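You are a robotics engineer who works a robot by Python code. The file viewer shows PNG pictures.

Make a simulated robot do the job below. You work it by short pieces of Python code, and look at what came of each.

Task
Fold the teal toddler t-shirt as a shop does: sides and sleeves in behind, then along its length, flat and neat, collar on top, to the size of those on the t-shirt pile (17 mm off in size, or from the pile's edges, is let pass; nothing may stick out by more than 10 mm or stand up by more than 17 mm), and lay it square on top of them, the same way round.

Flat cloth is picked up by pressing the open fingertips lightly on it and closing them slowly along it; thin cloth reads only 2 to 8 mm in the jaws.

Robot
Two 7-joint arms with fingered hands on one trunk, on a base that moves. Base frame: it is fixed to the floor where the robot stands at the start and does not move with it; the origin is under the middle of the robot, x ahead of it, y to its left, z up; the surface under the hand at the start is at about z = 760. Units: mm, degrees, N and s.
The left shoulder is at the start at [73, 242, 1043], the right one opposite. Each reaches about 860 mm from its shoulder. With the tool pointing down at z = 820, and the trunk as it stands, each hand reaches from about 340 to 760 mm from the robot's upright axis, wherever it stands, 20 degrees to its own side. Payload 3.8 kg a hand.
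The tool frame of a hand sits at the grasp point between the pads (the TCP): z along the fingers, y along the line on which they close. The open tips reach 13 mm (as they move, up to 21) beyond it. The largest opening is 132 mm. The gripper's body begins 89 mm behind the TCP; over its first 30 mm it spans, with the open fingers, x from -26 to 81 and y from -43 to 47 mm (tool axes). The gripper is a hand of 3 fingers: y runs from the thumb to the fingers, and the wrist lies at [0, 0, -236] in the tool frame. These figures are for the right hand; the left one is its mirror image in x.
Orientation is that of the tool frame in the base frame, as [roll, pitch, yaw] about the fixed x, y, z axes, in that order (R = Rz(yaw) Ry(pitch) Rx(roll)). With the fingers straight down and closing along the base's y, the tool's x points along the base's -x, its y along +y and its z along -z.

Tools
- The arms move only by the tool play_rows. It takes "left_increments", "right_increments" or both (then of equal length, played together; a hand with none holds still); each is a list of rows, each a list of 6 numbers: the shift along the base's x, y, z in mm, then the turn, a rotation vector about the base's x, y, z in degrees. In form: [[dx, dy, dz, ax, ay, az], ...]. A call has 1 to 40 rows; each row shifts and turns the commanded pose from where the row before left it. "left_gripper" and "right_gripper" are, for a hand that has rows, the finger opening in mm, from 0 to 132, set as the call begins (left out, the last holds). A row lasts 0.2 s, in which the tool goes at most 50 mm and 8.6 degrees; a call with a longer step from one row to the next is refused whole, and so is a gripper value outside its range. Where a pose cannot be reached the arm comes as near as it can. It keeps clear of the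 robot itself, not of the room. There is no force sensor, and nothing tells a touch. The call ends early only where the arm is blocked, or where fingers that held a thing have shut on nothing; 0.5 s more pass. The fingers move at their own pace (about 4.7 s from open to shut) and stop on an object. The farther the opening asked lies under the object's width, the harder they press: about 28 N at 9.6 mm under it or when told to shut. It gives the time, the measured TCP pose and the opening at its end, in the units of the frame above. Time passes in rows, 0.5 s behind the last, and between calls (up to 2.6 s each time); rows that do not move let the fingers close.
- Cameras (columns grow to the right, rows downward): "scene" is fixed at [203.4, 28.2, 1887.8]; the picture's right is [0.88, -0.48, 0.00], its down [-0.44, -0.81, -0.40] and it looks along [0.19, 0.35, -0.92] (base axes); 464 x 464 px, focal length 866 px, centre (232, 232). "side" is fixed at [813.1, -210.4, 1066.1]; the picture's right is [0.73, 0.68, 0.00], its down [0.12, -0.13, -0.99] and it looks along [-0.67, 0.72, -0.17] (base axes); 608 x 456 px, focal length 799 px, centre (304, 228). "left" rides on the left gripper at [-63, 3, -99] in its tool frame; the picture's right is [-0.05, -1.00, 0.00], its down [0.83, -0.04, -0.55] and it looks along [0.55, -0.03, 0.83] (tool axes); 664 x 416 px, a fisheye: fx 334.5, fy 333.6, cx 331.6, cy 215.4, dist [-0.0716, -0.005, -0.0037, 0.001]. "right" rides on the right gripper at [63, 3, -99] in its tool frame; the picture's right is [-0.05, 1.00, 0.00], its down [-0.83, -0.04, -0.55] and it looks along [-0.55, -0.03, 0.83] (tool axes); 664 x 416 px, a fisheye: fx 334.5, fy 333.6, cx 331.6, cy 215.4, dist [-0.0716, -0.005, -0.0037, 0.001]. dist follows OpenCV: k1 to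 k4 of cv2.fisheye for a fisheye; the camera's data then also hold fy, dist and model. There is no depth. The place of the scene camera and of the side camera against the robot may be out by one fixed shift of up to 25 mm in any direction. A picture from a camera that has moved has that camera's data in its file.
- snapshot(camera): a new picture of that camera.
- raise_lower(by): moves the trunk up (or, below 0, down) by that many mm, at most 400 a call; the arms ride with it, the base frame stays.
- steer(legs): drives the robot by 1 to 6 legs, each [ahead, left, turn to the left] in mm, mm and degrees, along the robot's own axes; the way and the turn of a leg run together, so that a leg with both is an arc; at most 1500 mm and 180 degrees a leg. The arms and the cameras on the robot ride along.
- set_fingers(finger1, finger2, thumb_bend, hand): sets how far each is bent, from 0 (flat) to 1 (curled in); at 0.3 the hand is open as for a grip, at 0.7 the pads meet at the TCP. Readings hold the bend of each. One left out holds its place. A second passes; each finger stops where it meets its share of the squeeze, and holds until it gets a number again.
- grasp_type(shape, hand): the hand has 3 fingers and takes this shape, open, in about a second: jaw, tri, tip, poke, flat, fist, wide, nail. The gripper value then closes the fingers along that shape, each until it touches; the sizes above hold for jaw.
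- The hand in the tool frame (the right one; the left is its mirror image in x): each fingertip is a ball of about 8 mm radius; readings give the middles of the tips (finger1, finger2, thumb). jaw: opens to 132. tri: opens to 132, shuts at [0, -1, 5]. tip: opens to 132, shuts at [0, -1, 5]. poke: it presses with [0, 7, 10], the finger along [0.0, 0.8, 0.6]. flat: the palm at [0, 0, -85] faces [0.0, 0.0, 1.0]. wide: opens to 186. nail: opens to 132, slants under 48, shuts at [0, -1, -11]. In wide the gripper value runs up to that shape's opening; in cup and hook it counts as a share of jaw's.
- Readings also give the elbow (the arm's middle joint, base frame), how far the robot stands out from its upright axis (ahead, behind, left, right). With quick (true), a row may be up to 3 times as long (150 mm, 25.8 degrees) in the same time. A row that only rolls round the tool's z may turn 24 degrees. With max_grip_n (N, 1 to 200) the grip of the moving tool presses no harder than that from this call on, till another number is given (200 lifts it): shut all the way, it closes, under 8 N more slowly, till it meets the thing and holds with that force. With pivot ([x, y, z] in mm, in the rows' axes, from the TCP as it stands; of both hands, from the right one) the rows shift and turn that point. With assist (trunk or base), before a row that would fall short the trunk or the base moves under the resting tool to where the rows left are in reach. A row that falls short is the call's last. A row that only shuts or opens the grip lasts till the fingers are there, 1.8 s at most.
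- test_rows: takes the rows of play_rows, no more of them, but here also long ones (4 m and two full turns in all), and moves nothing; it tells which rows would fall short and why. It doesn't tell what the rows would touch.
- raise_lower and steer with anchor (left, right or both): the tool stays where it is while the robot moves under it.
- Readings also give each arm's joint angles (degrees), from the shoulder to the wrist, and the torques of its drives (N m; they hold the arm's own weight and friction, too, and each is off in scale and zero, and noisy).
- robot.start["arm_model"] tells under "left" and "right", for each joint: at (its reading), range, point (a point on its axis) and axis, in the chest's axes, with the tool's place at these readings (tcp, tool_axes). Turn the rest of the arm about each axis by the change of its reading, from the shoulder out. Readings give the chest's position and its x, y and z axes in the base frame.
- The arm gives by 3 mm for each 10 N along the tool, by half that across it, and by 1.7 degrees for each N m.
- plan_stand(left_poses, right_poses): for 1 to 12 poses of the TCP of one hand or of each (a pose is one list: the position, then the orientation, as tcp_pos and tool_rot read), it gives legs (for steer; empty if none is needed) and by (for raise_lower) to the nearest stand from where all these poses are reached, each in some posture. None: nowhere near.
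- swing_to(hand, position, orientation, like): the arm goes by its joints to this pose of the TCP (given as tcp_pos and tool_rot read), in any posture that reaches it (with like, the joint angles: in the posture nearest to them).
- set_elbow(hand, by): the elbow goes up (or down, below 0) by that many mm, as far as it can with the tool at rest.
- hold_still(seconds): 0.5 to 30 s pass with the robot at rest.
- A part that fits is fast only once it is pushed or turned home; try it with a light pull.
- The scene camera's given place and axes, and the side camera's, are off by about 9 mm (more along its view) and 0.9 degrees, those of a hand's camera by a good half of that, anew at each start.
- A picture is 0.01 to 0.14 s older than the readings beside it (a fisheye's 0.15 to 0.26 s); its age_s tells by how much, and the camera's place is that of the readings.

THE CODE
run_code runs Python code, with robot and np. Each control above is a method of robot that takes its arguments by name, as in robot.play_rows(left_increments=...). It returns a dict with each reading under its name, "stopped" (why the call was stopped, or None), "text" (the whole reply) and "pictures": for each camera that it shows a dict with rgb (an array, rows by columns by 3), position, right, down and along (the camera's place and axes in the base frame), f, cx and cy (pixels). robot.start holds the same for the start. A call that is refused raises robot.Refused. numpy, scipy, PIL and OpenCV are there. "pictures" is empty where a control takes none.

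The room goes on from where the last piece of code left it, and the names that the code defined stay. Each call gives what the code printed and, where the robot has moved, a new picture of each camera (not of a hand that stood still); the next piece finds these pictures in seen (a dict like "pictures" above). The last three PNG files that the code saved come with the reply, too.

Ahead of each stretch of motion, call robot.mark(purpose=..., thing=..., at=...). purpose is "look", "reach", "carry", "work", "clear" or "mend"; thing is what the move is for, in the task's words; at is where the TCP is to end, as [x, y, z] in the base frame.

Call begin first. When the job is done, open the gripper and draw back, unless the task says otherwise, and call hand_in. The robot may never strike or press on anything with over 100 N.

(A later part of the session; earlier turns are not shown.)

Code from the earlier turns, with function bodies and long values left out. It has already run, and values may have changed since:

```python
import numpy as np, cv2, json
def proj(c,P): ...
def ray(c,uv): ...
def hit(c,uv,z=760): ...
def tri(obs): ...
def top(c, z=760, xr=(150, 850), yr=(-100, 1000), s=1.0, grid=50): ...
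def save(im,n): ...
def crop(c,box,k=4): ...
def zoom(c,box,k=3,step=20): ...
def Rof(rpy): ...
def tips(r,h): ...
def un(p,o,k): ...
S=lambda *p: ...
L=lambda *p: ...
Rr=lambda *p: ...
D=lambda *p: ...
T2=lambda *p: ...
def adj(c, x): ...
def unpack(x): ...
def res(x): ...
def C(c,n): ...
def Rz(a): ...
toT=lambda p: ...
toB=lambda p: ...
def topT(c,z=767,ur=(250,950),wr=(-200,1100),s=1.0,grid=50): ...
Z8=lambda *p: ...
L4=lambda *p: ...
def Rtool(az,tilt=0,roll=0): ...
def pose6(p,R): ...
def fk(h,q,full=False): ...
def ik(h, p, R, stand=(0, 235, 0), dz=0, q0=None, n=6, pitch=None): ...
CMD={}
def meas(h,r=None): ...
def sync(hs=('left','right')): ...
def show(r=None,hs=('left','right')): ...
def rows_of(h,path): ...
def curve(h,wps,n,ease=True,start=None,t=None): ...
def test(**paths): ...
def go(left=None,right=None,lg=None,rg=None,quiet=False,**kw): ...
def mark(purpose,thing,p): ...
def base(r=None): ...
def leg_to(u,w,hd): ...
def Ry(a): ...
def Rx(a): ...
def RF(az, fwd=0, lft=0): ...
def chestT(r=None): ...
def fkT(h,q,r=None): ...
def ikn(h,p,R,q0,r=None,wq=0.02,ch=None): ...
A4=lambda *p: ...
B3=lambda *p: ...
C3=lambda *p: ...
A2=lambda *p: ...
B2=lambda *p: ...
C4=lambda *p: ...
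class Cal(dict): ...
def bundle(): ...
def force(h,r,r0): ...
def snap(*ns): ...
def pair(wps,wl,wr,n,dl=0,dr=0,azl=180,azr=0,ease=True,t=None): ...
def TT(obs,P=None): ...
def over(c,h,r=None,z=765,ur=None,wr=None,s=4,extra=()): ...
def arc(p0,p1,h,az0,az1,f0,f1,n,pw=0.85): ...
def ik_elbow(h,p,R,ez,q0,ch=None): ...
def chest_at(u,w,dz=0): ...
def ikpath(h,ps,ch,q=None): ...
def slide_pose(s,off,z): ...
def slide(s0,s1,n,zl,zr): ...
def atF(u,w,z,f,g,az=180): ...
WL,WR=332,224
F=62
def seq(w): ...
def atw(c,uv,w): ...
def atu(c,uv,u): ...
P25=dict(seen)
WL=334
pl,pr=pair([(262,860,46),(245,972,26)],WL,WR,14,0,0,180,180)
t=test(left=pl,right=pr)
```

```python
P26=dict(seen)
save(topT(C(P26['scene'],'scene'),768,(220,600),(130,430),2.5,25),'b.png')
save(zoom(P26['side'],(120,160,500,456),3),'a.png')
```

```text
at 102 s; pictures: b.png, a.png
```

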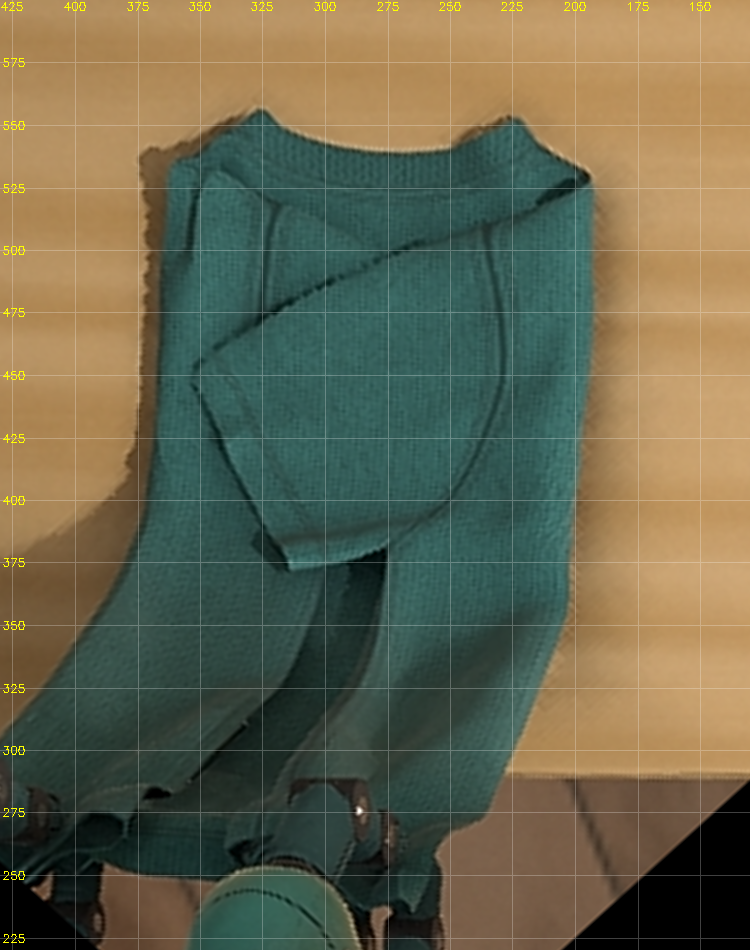

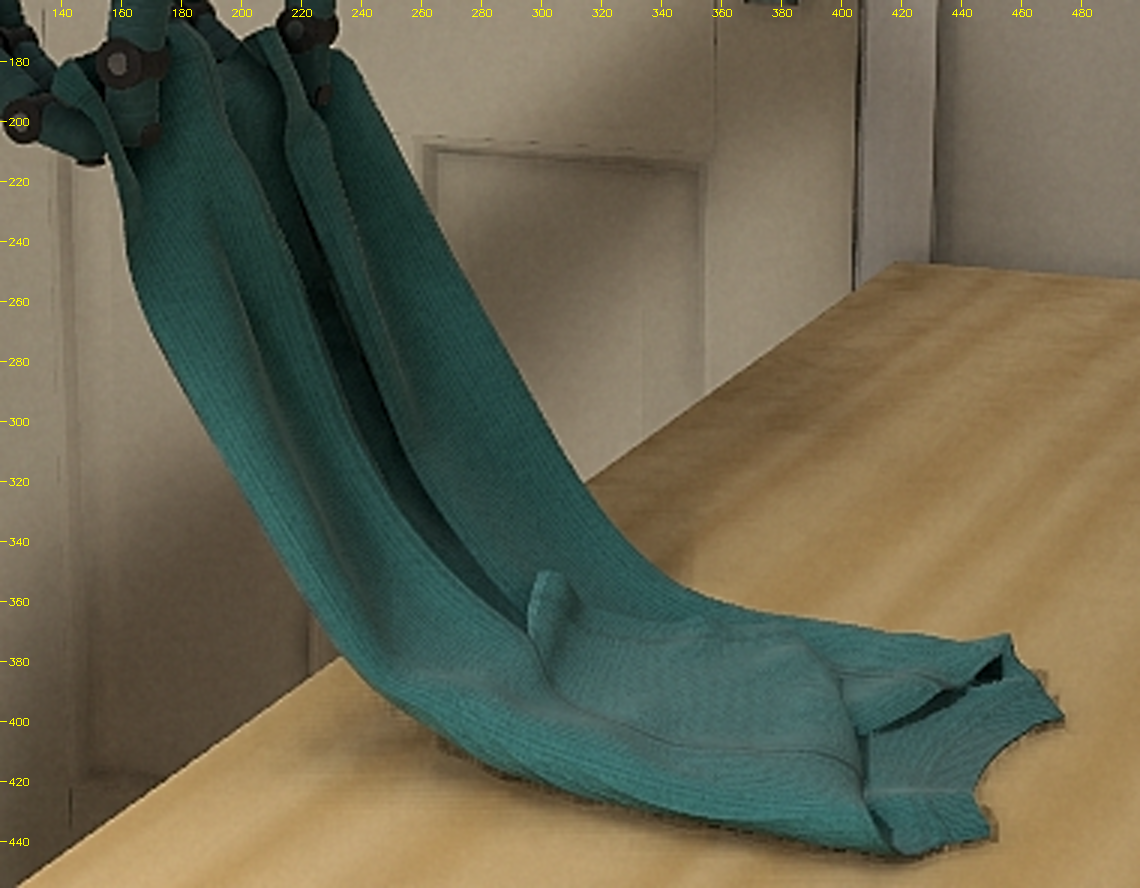

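```python
pl,pr=pair([(160,958,18)],WL,WR,7,0,0,180,180)
nxt=[(300,965,8),(400,880,0),(448,800,-3)]
t=test(left=pl+[((u,WL,z),RF(180,f)) for u,z,f in nxt],right=pr+[((u,WR,z),RF(180,f)) for u,z,f in nxt])
if 'fall short' not in t['text']: r=go(pl,pr); print(toT(r['left_elbow']),toT(r['right_elbow']))
```

```text
every row is in reach
left fingertips at the last pose, as now bent (base frame): [[296.0, 476.0, 794.0], [305.0, 453.0, 793.0], [314.0, 469.0, 794.0]]
right fingertips at the last pose, as now bent (base frame): [[345.0, 350.0, 794.0], [334.0, 372.0, 793.0], [352.0, 365.0, 794.0]]
t 103.9 stopped None
  left [160.3 334.  957.6] err [ 0.3  0.  -0.4] [-0.   0.1  0. ] w 0.0 q [149.0, 58.0, -88.0, 134.0, -78.0, 79.0, 106.0] tips [[-11.8, 6.5, 6.1], [11.9, 7.1, 6.9], [0.3, -6.9, 5.3]]
  right [160.5 223.4 957.4] err [ 0.5 -0.6 -0.6] [0.1 0.  0.1] w 0.0 q [139.0, 57.0, -77.0, 134.0, 99.0, -88.0, -72.0] tips [[12.2, 4.7, 6.5], [-12.0, 7.9, 7.3], [0.2, -6.2, 4.1]]
[ 121.75908055  623.98696004 1248.        ] [ 143.9046024   -69.51025398 1207.9       ]
at 104 s; pictures: scene, right, left, side
```

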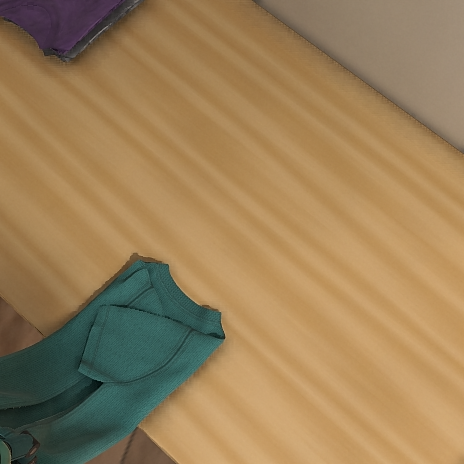

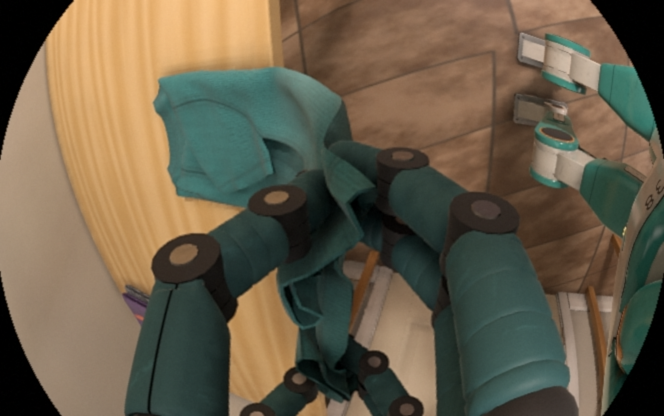

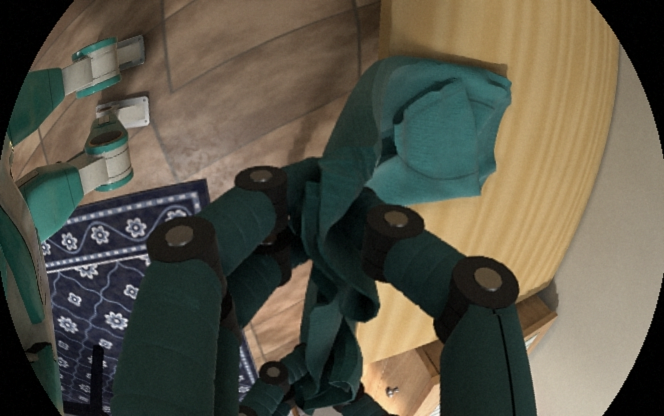

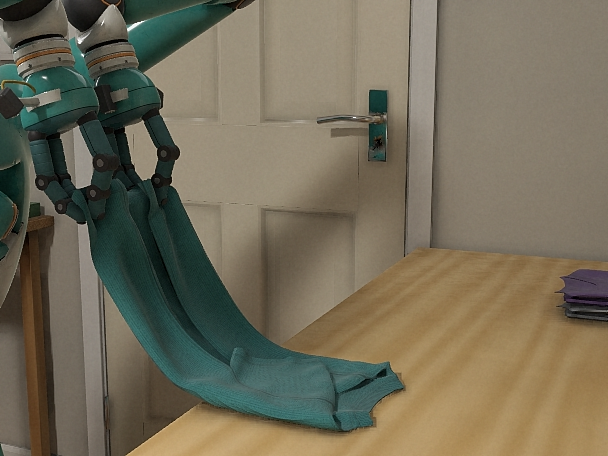

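```python
P27=dict(seen)
save(topT(C(P27['scene'],'scene'),768,(220,540),(130,430),3,25),'b.png')
save(zoom(P27['side'],(60,160,440,456),3),'a.png')
print(TT({'scene':(168,264),'side':(405,388)},P27),TT({'scene':(220,311),'side':(376,424)},P27))
```

```text
(array([481.7, 329.1, 764.4]), array([0.4, 0.5])) (array([480.3, 228.1, 763.3]), array([0.9, 1.3]))
at 104 s; pictures: b.png, a.png
```

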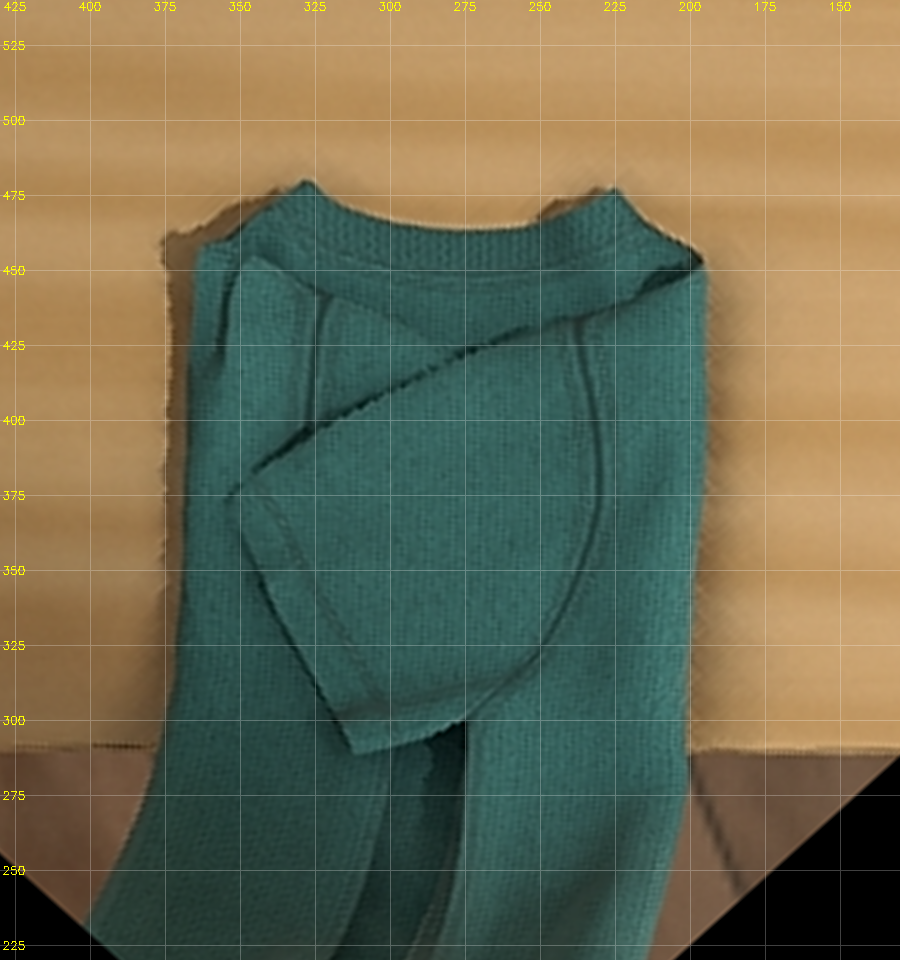

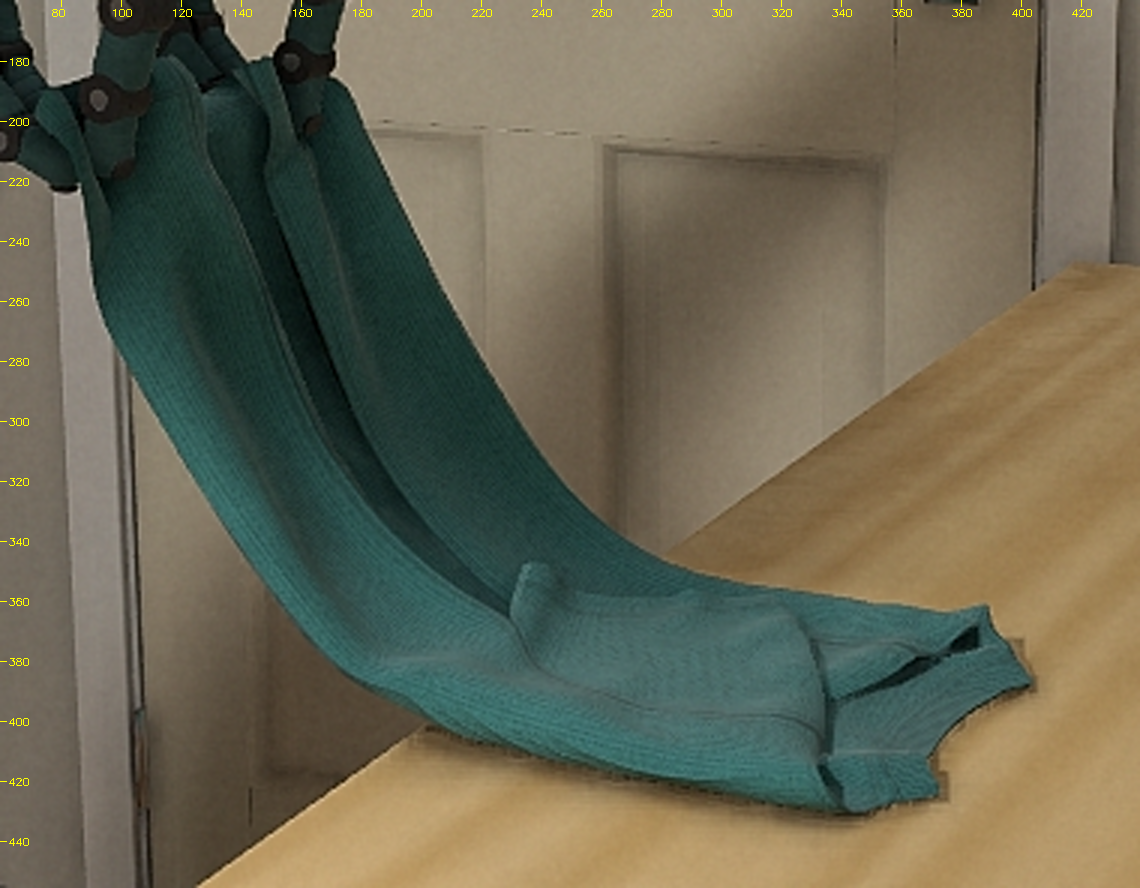

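```python
pl,pr=pair([(220,952,14),(295,946,8),(370,908,3),(422,850,-1),(441,806,-3)],WL,WR,20,0,-1,180,180)
t=test(left=pl,right=pr)
if 'fall short' not in t['text']: r=go(pl,pr); print(toT(r['left_elbow']),toT(r['right_elbow']))
```

```text
every row is in reach
left fingertips at the last pose, as now bent (base frame): [[290.0, 473.0, 800.0], [298.0, 451.0, 799.0], [307.0, 467.0, 800.0]]
right fingertips at the last pose, as now bent (base frame): [[338.0, 348.0, 799.0], [327.0, 369.0, 798.0], [345.0, 363.0, 799.0]]
t 108.6 stopped None
  left [440.8 333.3 805.3] err [-0.2 -0.7 -0.7] [-0.1 -0.2  0. ] w 0.0 q [121.0, 28.0, -93.0, 41.0, -72.0, 84.0, 38.0] tips [[-11.8, 6.5, 6.1], [11.9, 7.1, 6.9], [0.3, -6.9, 5.3]]
  right [441.9 222.6 804.3] err [ 0.9 -1.4 -0.7] [ 0.3 -0.3  0.2] w 0.0 q [118.0, 27.0, -84.0, 39.0, 99.0, -87.0, -143.0] tips [[12.2, 4.7, 6.5], [-12.0, 7.9, 7.3], [0.2, -6.2, 4.1]]
[ 201.68826129  492.73405125 1076.9       ] [ 200.07537153   64.35103503 1062.        ]
at 109 s; pictures: scene, right, left, side
```

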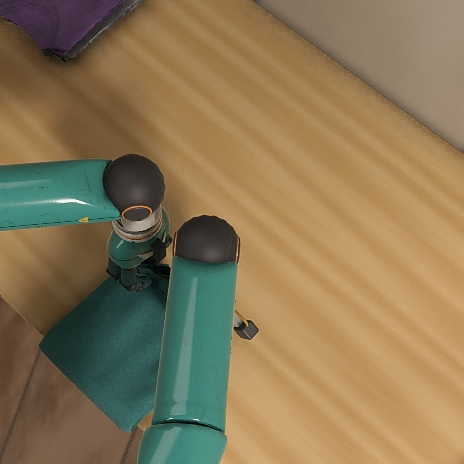

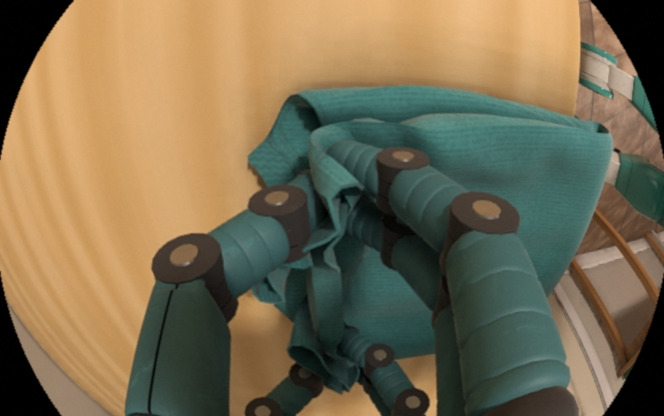

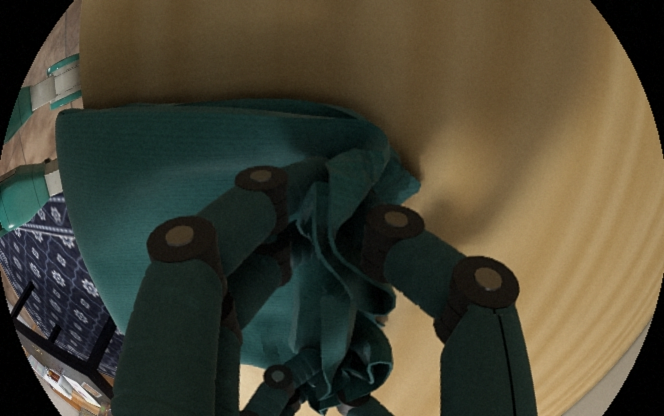

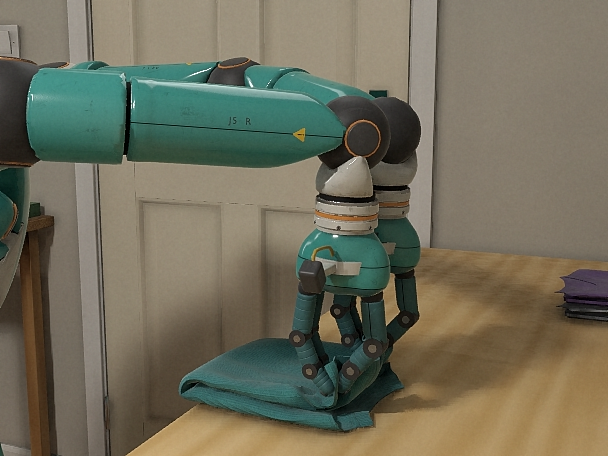

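```python
P28=dict(seen)
save(topT(C(P28['scene'],'scene'),780,(220,540),(130,430),3,25),'b.png')
save(zoom(P28['side'],(160,310,430,456),5),'a.png')
save(np.hstack([topT(C(P28['left'],'left'),772,(230,520),(270,400),3,25),topT(C(P28['right'],'right'),770,(230,520),(160,290),3,25)]),'c.png')
print('foldR',TT({'scene':(129,432),'side':(179,388),'right':(611,136)},P28),'foldL',TT({'scene':(39,347),'left':(58,113)},P28))
print('colR',TT({'side':(376,424),'right':(249,158)},P28),'colL',TT({'side':(405,388),'left':(420,184)},P28))
```

```text
foldR (array([276.8, 201. , 778.7]), array([0.9, 1.2, 0.5])) foldL (array([275.7, 371.8, 773.3]), array([0.2, 0.3]))
colR (array([482. , 221.9, 765.8]), array([1.6, 3.3])) colL (array([480.3, 328.4, 764.6]), array([1.9, 4.2]))
at 109 s; pictures: b.png, a.png, c.png
```

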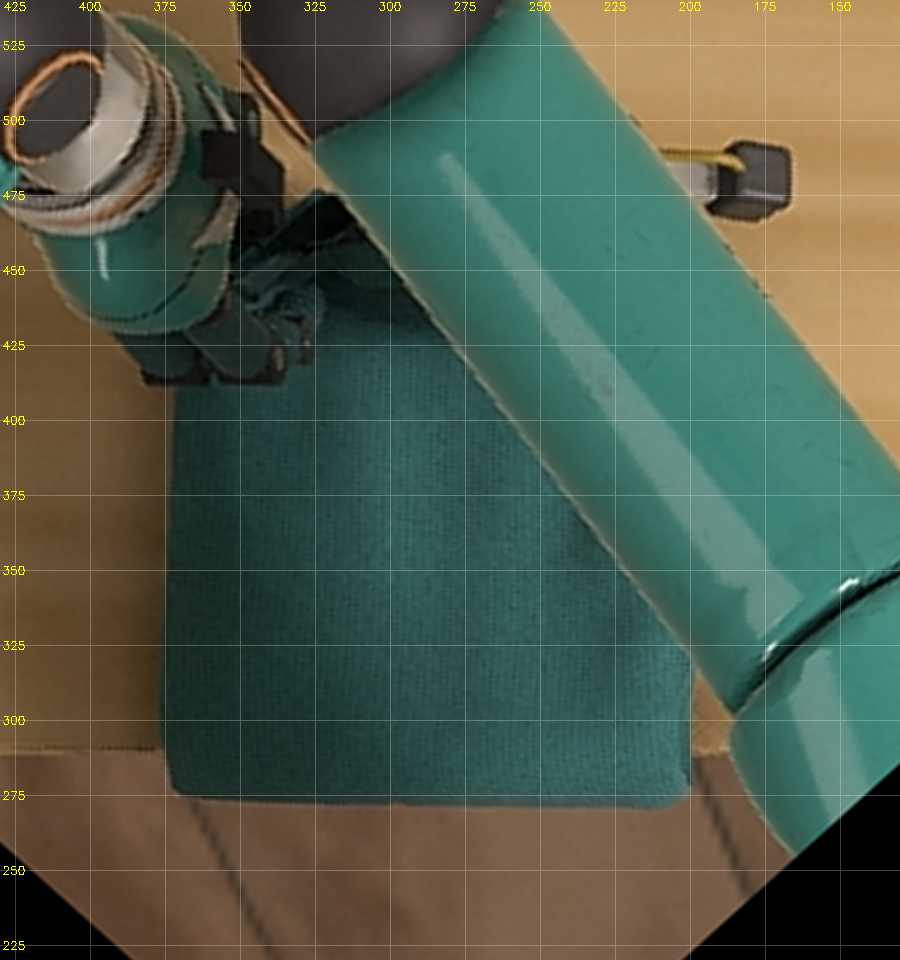

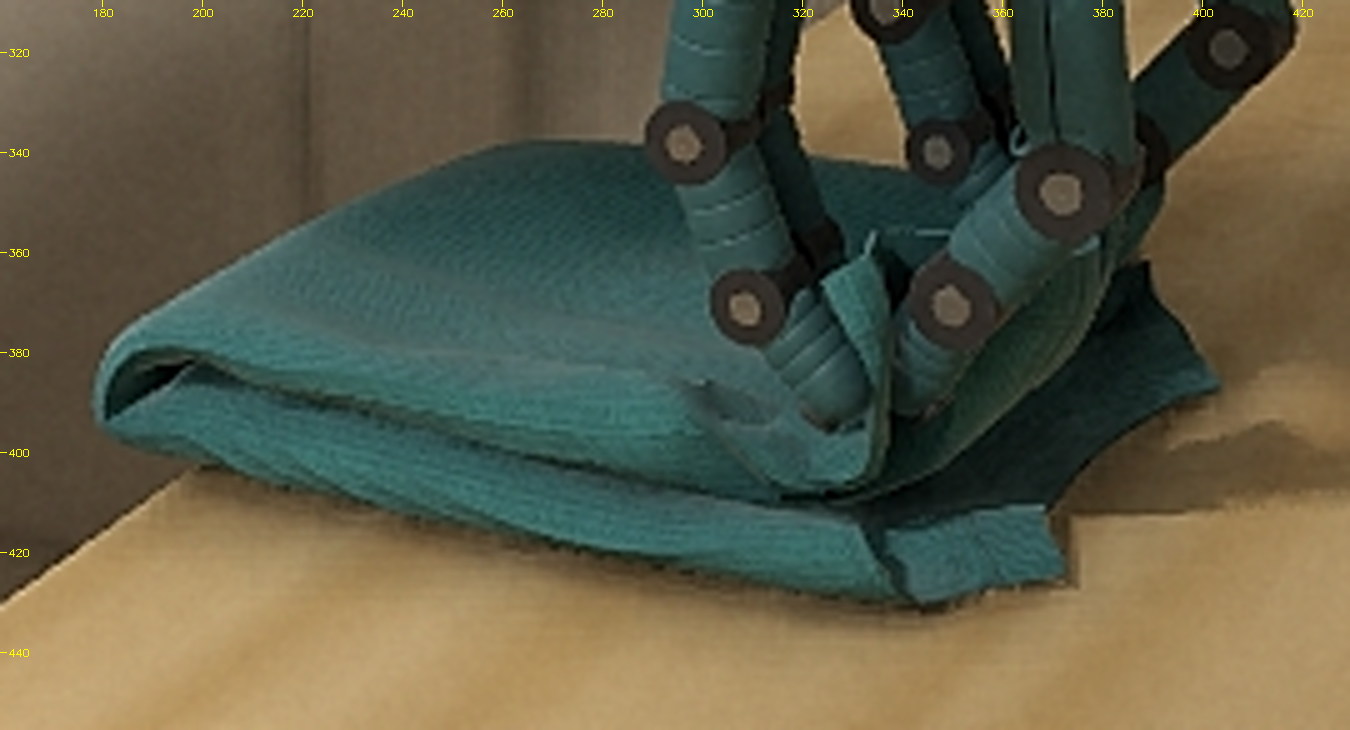

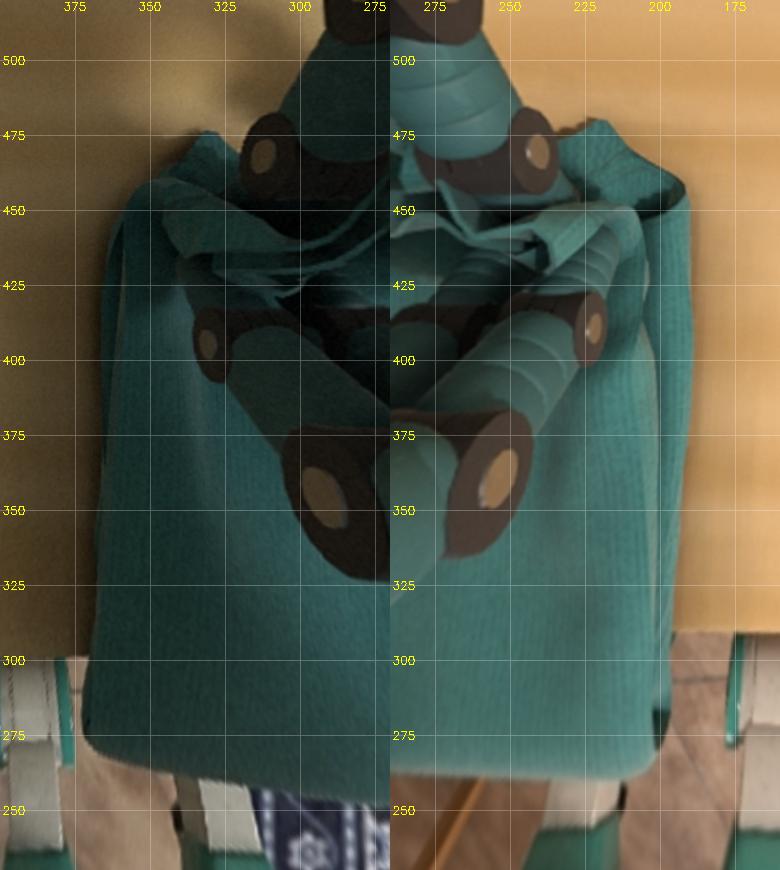

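```python
WL,WR=331,221
mark('work','teal toddler t-shirt',(421,331,801))
pl,pr=pair([(422,838,-3),(407,834,-4),(421,801,-7)],WL,WR,10,0,-1,180,180)
t=test(left=pl,right=pr)
if 'fall short' not in t['text']: r=go(pl,pr)
```

```text
every row is in reach
left fingertips at the last pose, as now bent (base frame): [[272.0, 464.0, 795.0], [280.0, 441.0, 794.0], [289.0, 457.0, 794.0]]
right fingertips at the last pose, as now bent (base frame): [[320.0, 338.0, 794.0], [309.0, 360.0, 793.0], [327.0, 353.0, 794.0]]
t 111.1 stopped None
  left [421.3 330.6 799.9] err [ 0.3 -0.4 -1.1] [-0.1 -0.3  0. ] w 0.0 q [120.0, 28.0, -92.0, 43.0, -71.0, 86.0, 38.0] tips [[-11.8, 6.5, 6.1], [11.9, 7.1, 6.9], [0.3, -6.9, 5.3]]
  right [421.6 220.2 799.2] err [ 0.6 -0.8 -0.8] [-0.3  0.  -0.2] w 0.0 q [117.0, 27.0, -84.0, 41.0, 102.0, -90.0, -142.0] tips [[12.2, 4.7, 6.5], [-12.0, 7.9, 7.3], [0.2, -6.2, 4.1]]
at 111 s; pictures: scene, right, left, side
```

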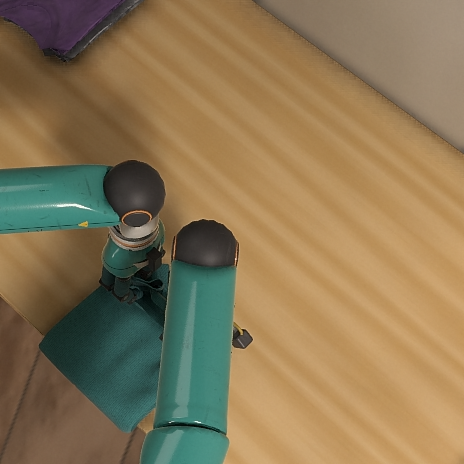

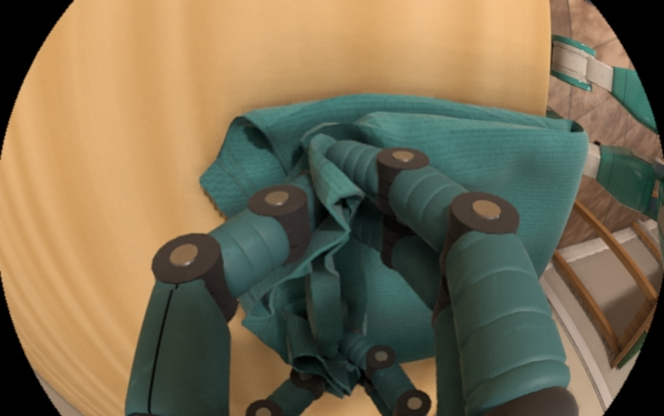

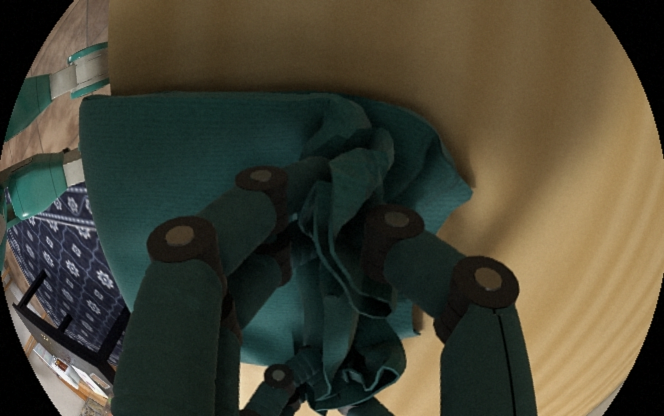

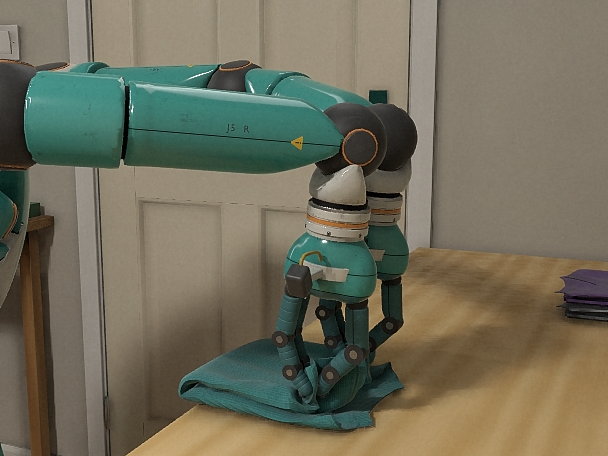

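```python
mark('mend','teal toddler t-shirt',(418,331,803))
pl,pr=pair([(400,865,-2),(330,925,4),(215,948,14)],WL,WR,12,0,-1,180,180)
t=test(left=pl,right=pr)
if 'fall short' not in t['text']:
    go(pl,pr,quiet=True)
    pl,pr=pair([(275,932,8),(330,892,3),(372,850,-2)],WL,WR,11,0,-1,180,180); r=go(pl,pr)
```

```text
every row is in reach
left fingertips at the last pose, as now bent (base frame): [[80.0, 394.0, 940.0], [89.0, 372.0, 939.0], [97.0, 387.0, 944.0]]
right fingertips at the last pose, as now bent (base frame): [[128.0, 268.0, 940.0], [118.0, 290.0, 938.0], [135.0, 284.0, 943.0]]
t 116.5 stopped None
  left [371.6 331.3 848.7] err [-0.4  0.3 -1.3] [0.3 0.  0.1] w 0.0 q [127.0, 42.0, -95.0, 73.0, -71.0, 81.0, 56.0] tips [[-11.8, 6.5, 6.1], [11.9, 7.1, 6.9], [0.3, -6.9, 5.3]]
  right [372.7 219.8 848.4] err [ 0.7 -1.2 -0.6] [-0.  -0.2  0. ] w 0.0 q [121.0, 42.0, -84.0, 73.0, 101.0, -87.0, -123.0] tips [[12.2, 4.7, 6.5], [-12.4, 7.8, 6.4], [0.2, -6.2, 4.1]]
at 116 s; pictures: scene, right, left, side
```

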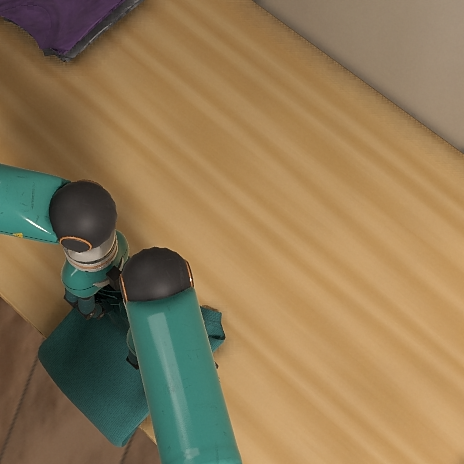

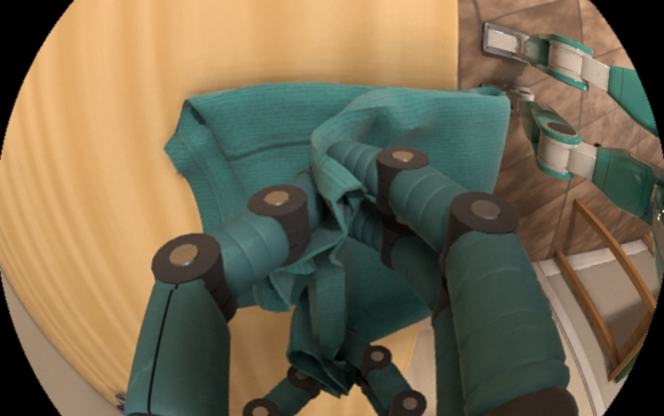

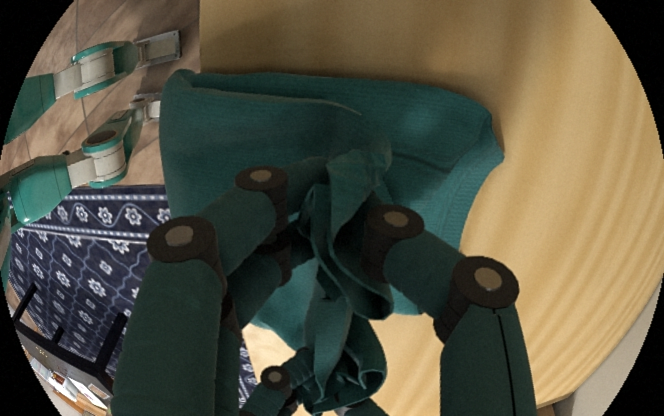

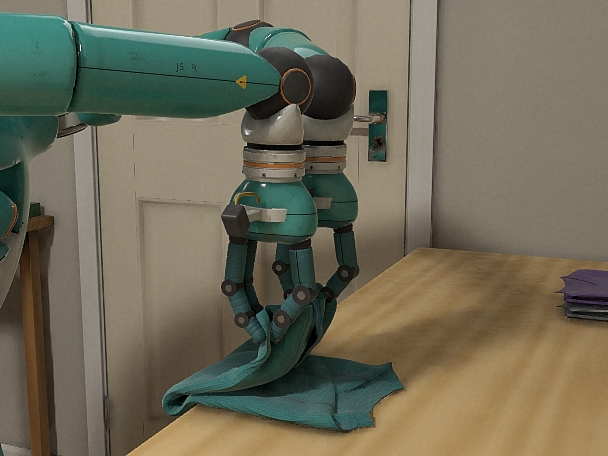

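```python
mark('work','teal toddler t-shirt',(421,331,803))
pl,pr=pair([(400,826,-5),(421,803,-7)],WL,WR,7,0,-1,180,180); r=go(pl,pr)
Q=snap('scene','side','left','right')
save(topT(C(Q['scene'],'scene'),775,(220,540),(130,430),3,25),'b.png')
save(zoom(Q['side'],(150,310,430,456),5),'a.png')
save(np.hstack([topT(C(Q['left'],'left'),772,(230,520),(270,400),3,25),topT(C(Q['right'],'right'),770,(230,520),(160,290),3,25)]),'c.png')
```

```text
t 118.5 stopped None
  left [421.2 330.3 802.5] err [ 0.2 -0.7 -0.5] [ 0.  -0.2  0. ] w 0.0 q [121.0, 28.0, -94.0, 42.0, -69.0, 86.0, 38.0] tips [[-11.8, 6.5, 6.1], [11.9, 7.1, 6.9], [0.3, -6.9, 5.3]]
  right [421.5 219.9 801.2] err [ 0.5 -1.1 -0.8] [ 0.3 -0.2 -0. ] w 0.0 q [117.0, 28.0, -83.0, 42.0, 101.0, -90.0, -141.0] tips [[12.2, 4.7, 6.5], [-12.4, 7.8, 6.4], [0.2, -6.2, 4.1]]
at 118 s; pictures: scene, right, left, side, b.png, a.png, c.png
```

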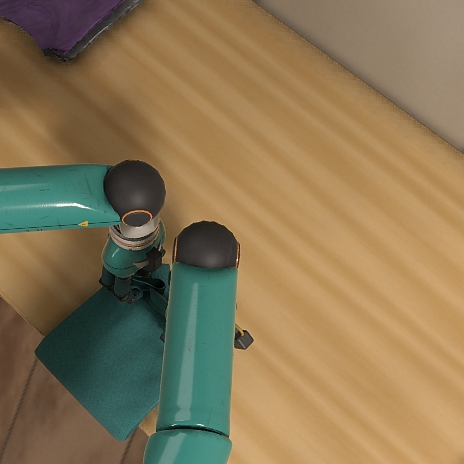

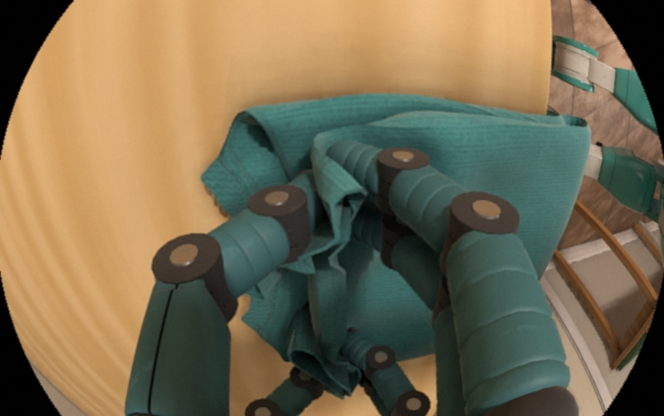

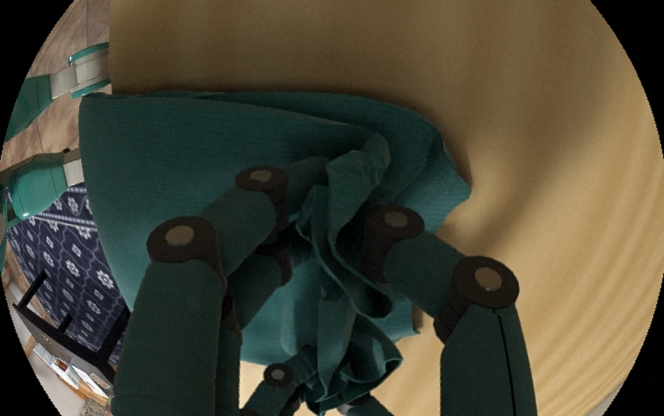

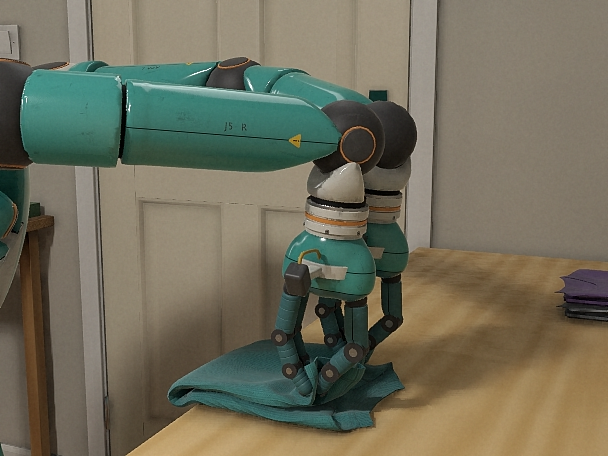

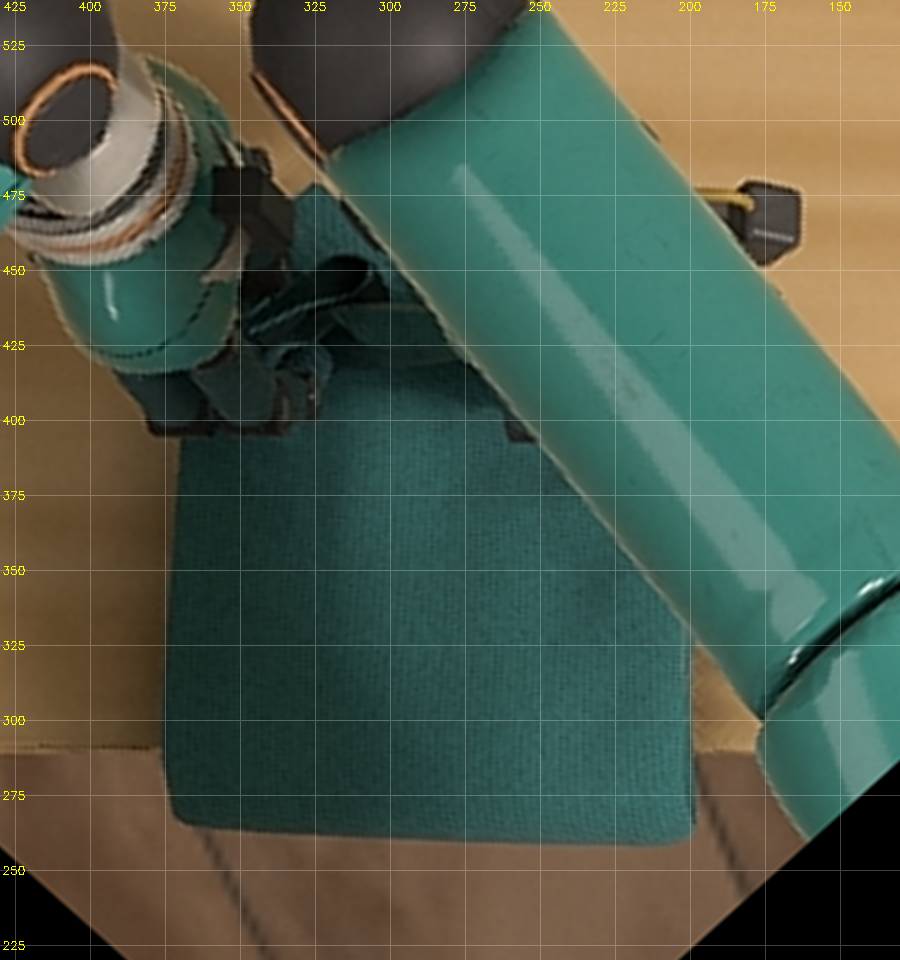

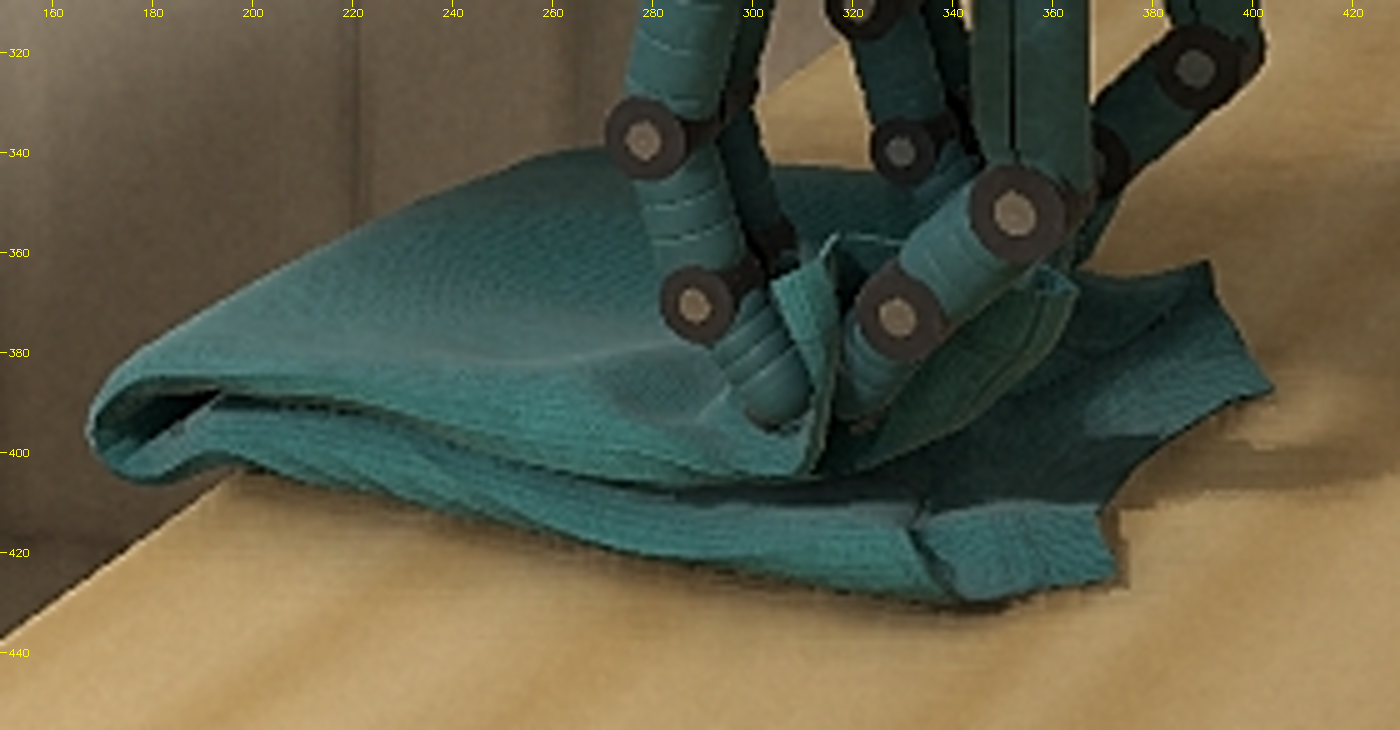

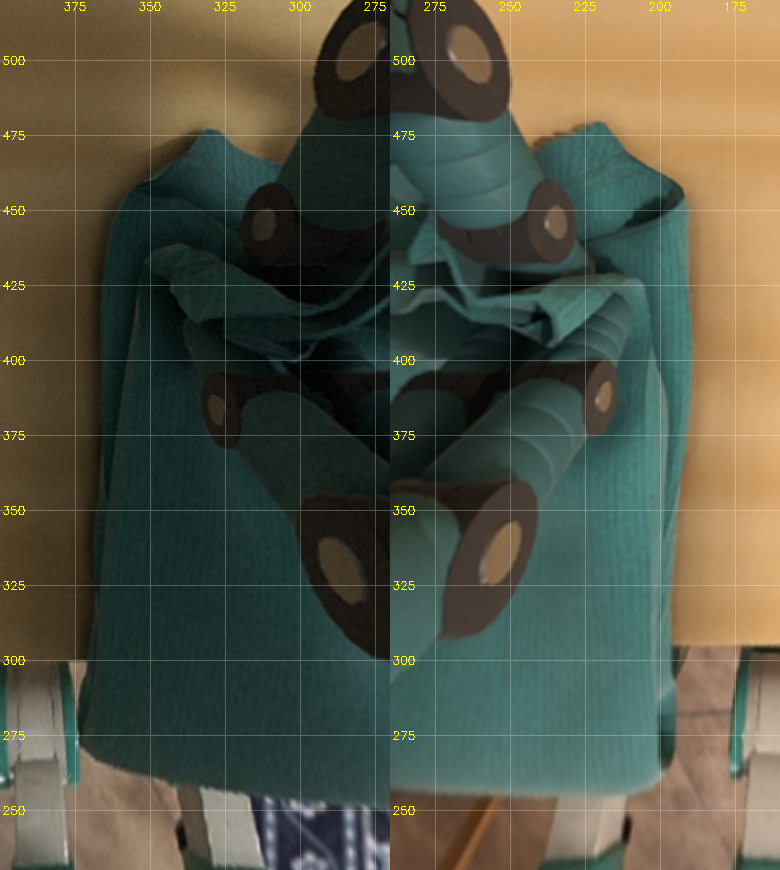

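```python
show(); print(CMD['left'][0],CMD['right'][0])
mark('clear','teal toddler t-shirt',(449,331,808))
pl,pr=pair([(449,808,1)],WL,WR,10,0,-1,180,180,ease=False)
t=test(left=pl,right=pr)
if 'fall short' not in t['text']: r=go(pl,pr,54,54)
```

```text
t 118.5 stopped None
  left [421.2 330.3 802.5] err [ 0.2 -0.7 -0.5] [ 0.  -0.2  0. ] w 0.0 q [121.0, 28.0, -94.0, 42.0, -69.0, 86.0, 38.0] tips [[-11.8, 6.5, 6.1], [11.9, 7.1, 6.9], [0.3, -6.9, 5.3]]
  right [421.5 219.9 801.2] err [ 0.5 -1.1 -0.8] [ 0.3 -0.2 -0. ] w 0.0 q [117.0, 28.0, -83.0, 42.0, 101.0, -90.0, -141.0] tips [[12.2, 4.7, 6.5], [-12.4, 7.8, 6.4], [0.2, -6.2, 4.1]]
[421. 331. 803.] [421. 221. 802.]
every row is in reach
left fingertips at the last pose, as now bent (base frame): [[299.0, 474.0, 801.0], [307.0, 451.0, 800.0], [316.0, 467.0, 802.0]]
right fingertips at the last pose, as now bent (base frame): [[347.0, 348.0, 800.0], [336.0, 370.0, 799.0], [354.0, 364.0, 802.0]]
t 120.8 stopped None
  left [448.9 330.9 806.7] err [-0.1 -0.1 -1.3] [-0.   0.1  0.2] w 53.5 q [122.0, 30.0, -95.0, 45.0, -73.0, 80.0, 40.0] tips [[-11.9, 34.6, 6.0], [11.8, 34.5, 5.0], [0.0, -36.2, 4.0]]
  right [449.7 220.2 805.9] err [ 0.7 -0.8 -1.1] [0.1 0.1 0.1] w 53.5 q [119.0, 29.0, -86.0, 44.0, 99.0, -83.0, -140.0] tips [[11.7, 34.4, 5.2], [-12.4, 35.3, 6.3], [-0.6, -35.9, 3.6]]
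at 121 s; pictures: scene, right, left, side
```

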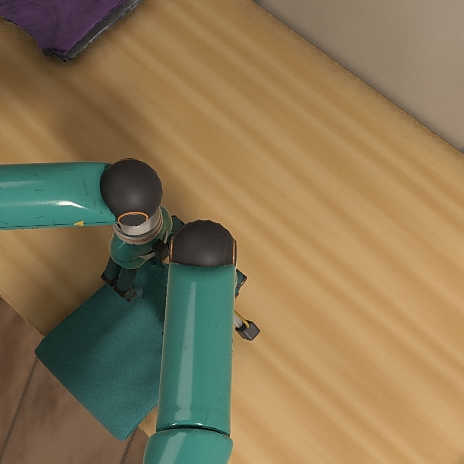

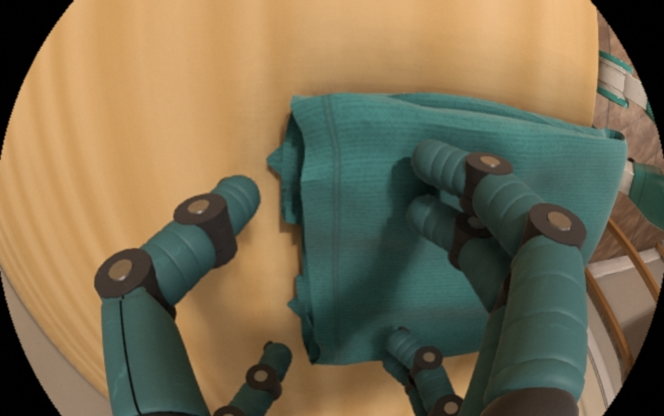

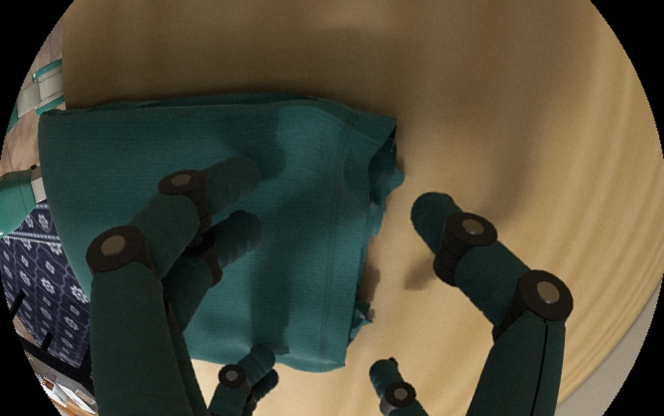

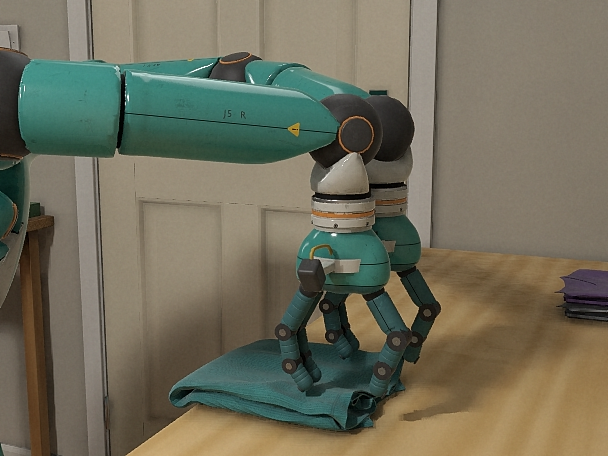

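```python
P29=dict(seen)
save(zoom(P29['side'],(150,310,430,456),5),'a.png')
save(np.hstack([zoom(P29['left'],(250,70,450,390),3),zoom(P29['right'],(220,70,420,390),3)]),'b.png')
save(np.hstack([topT(C(P29['left'],'left'),775,(230,520),(180,400),3,25),topT(C(P29['right'],'right'),775,(230,520),(160,380),3,25)]),'c.png')
```

```text
at 121 s; pictures: a.png, b.png, c.png
```

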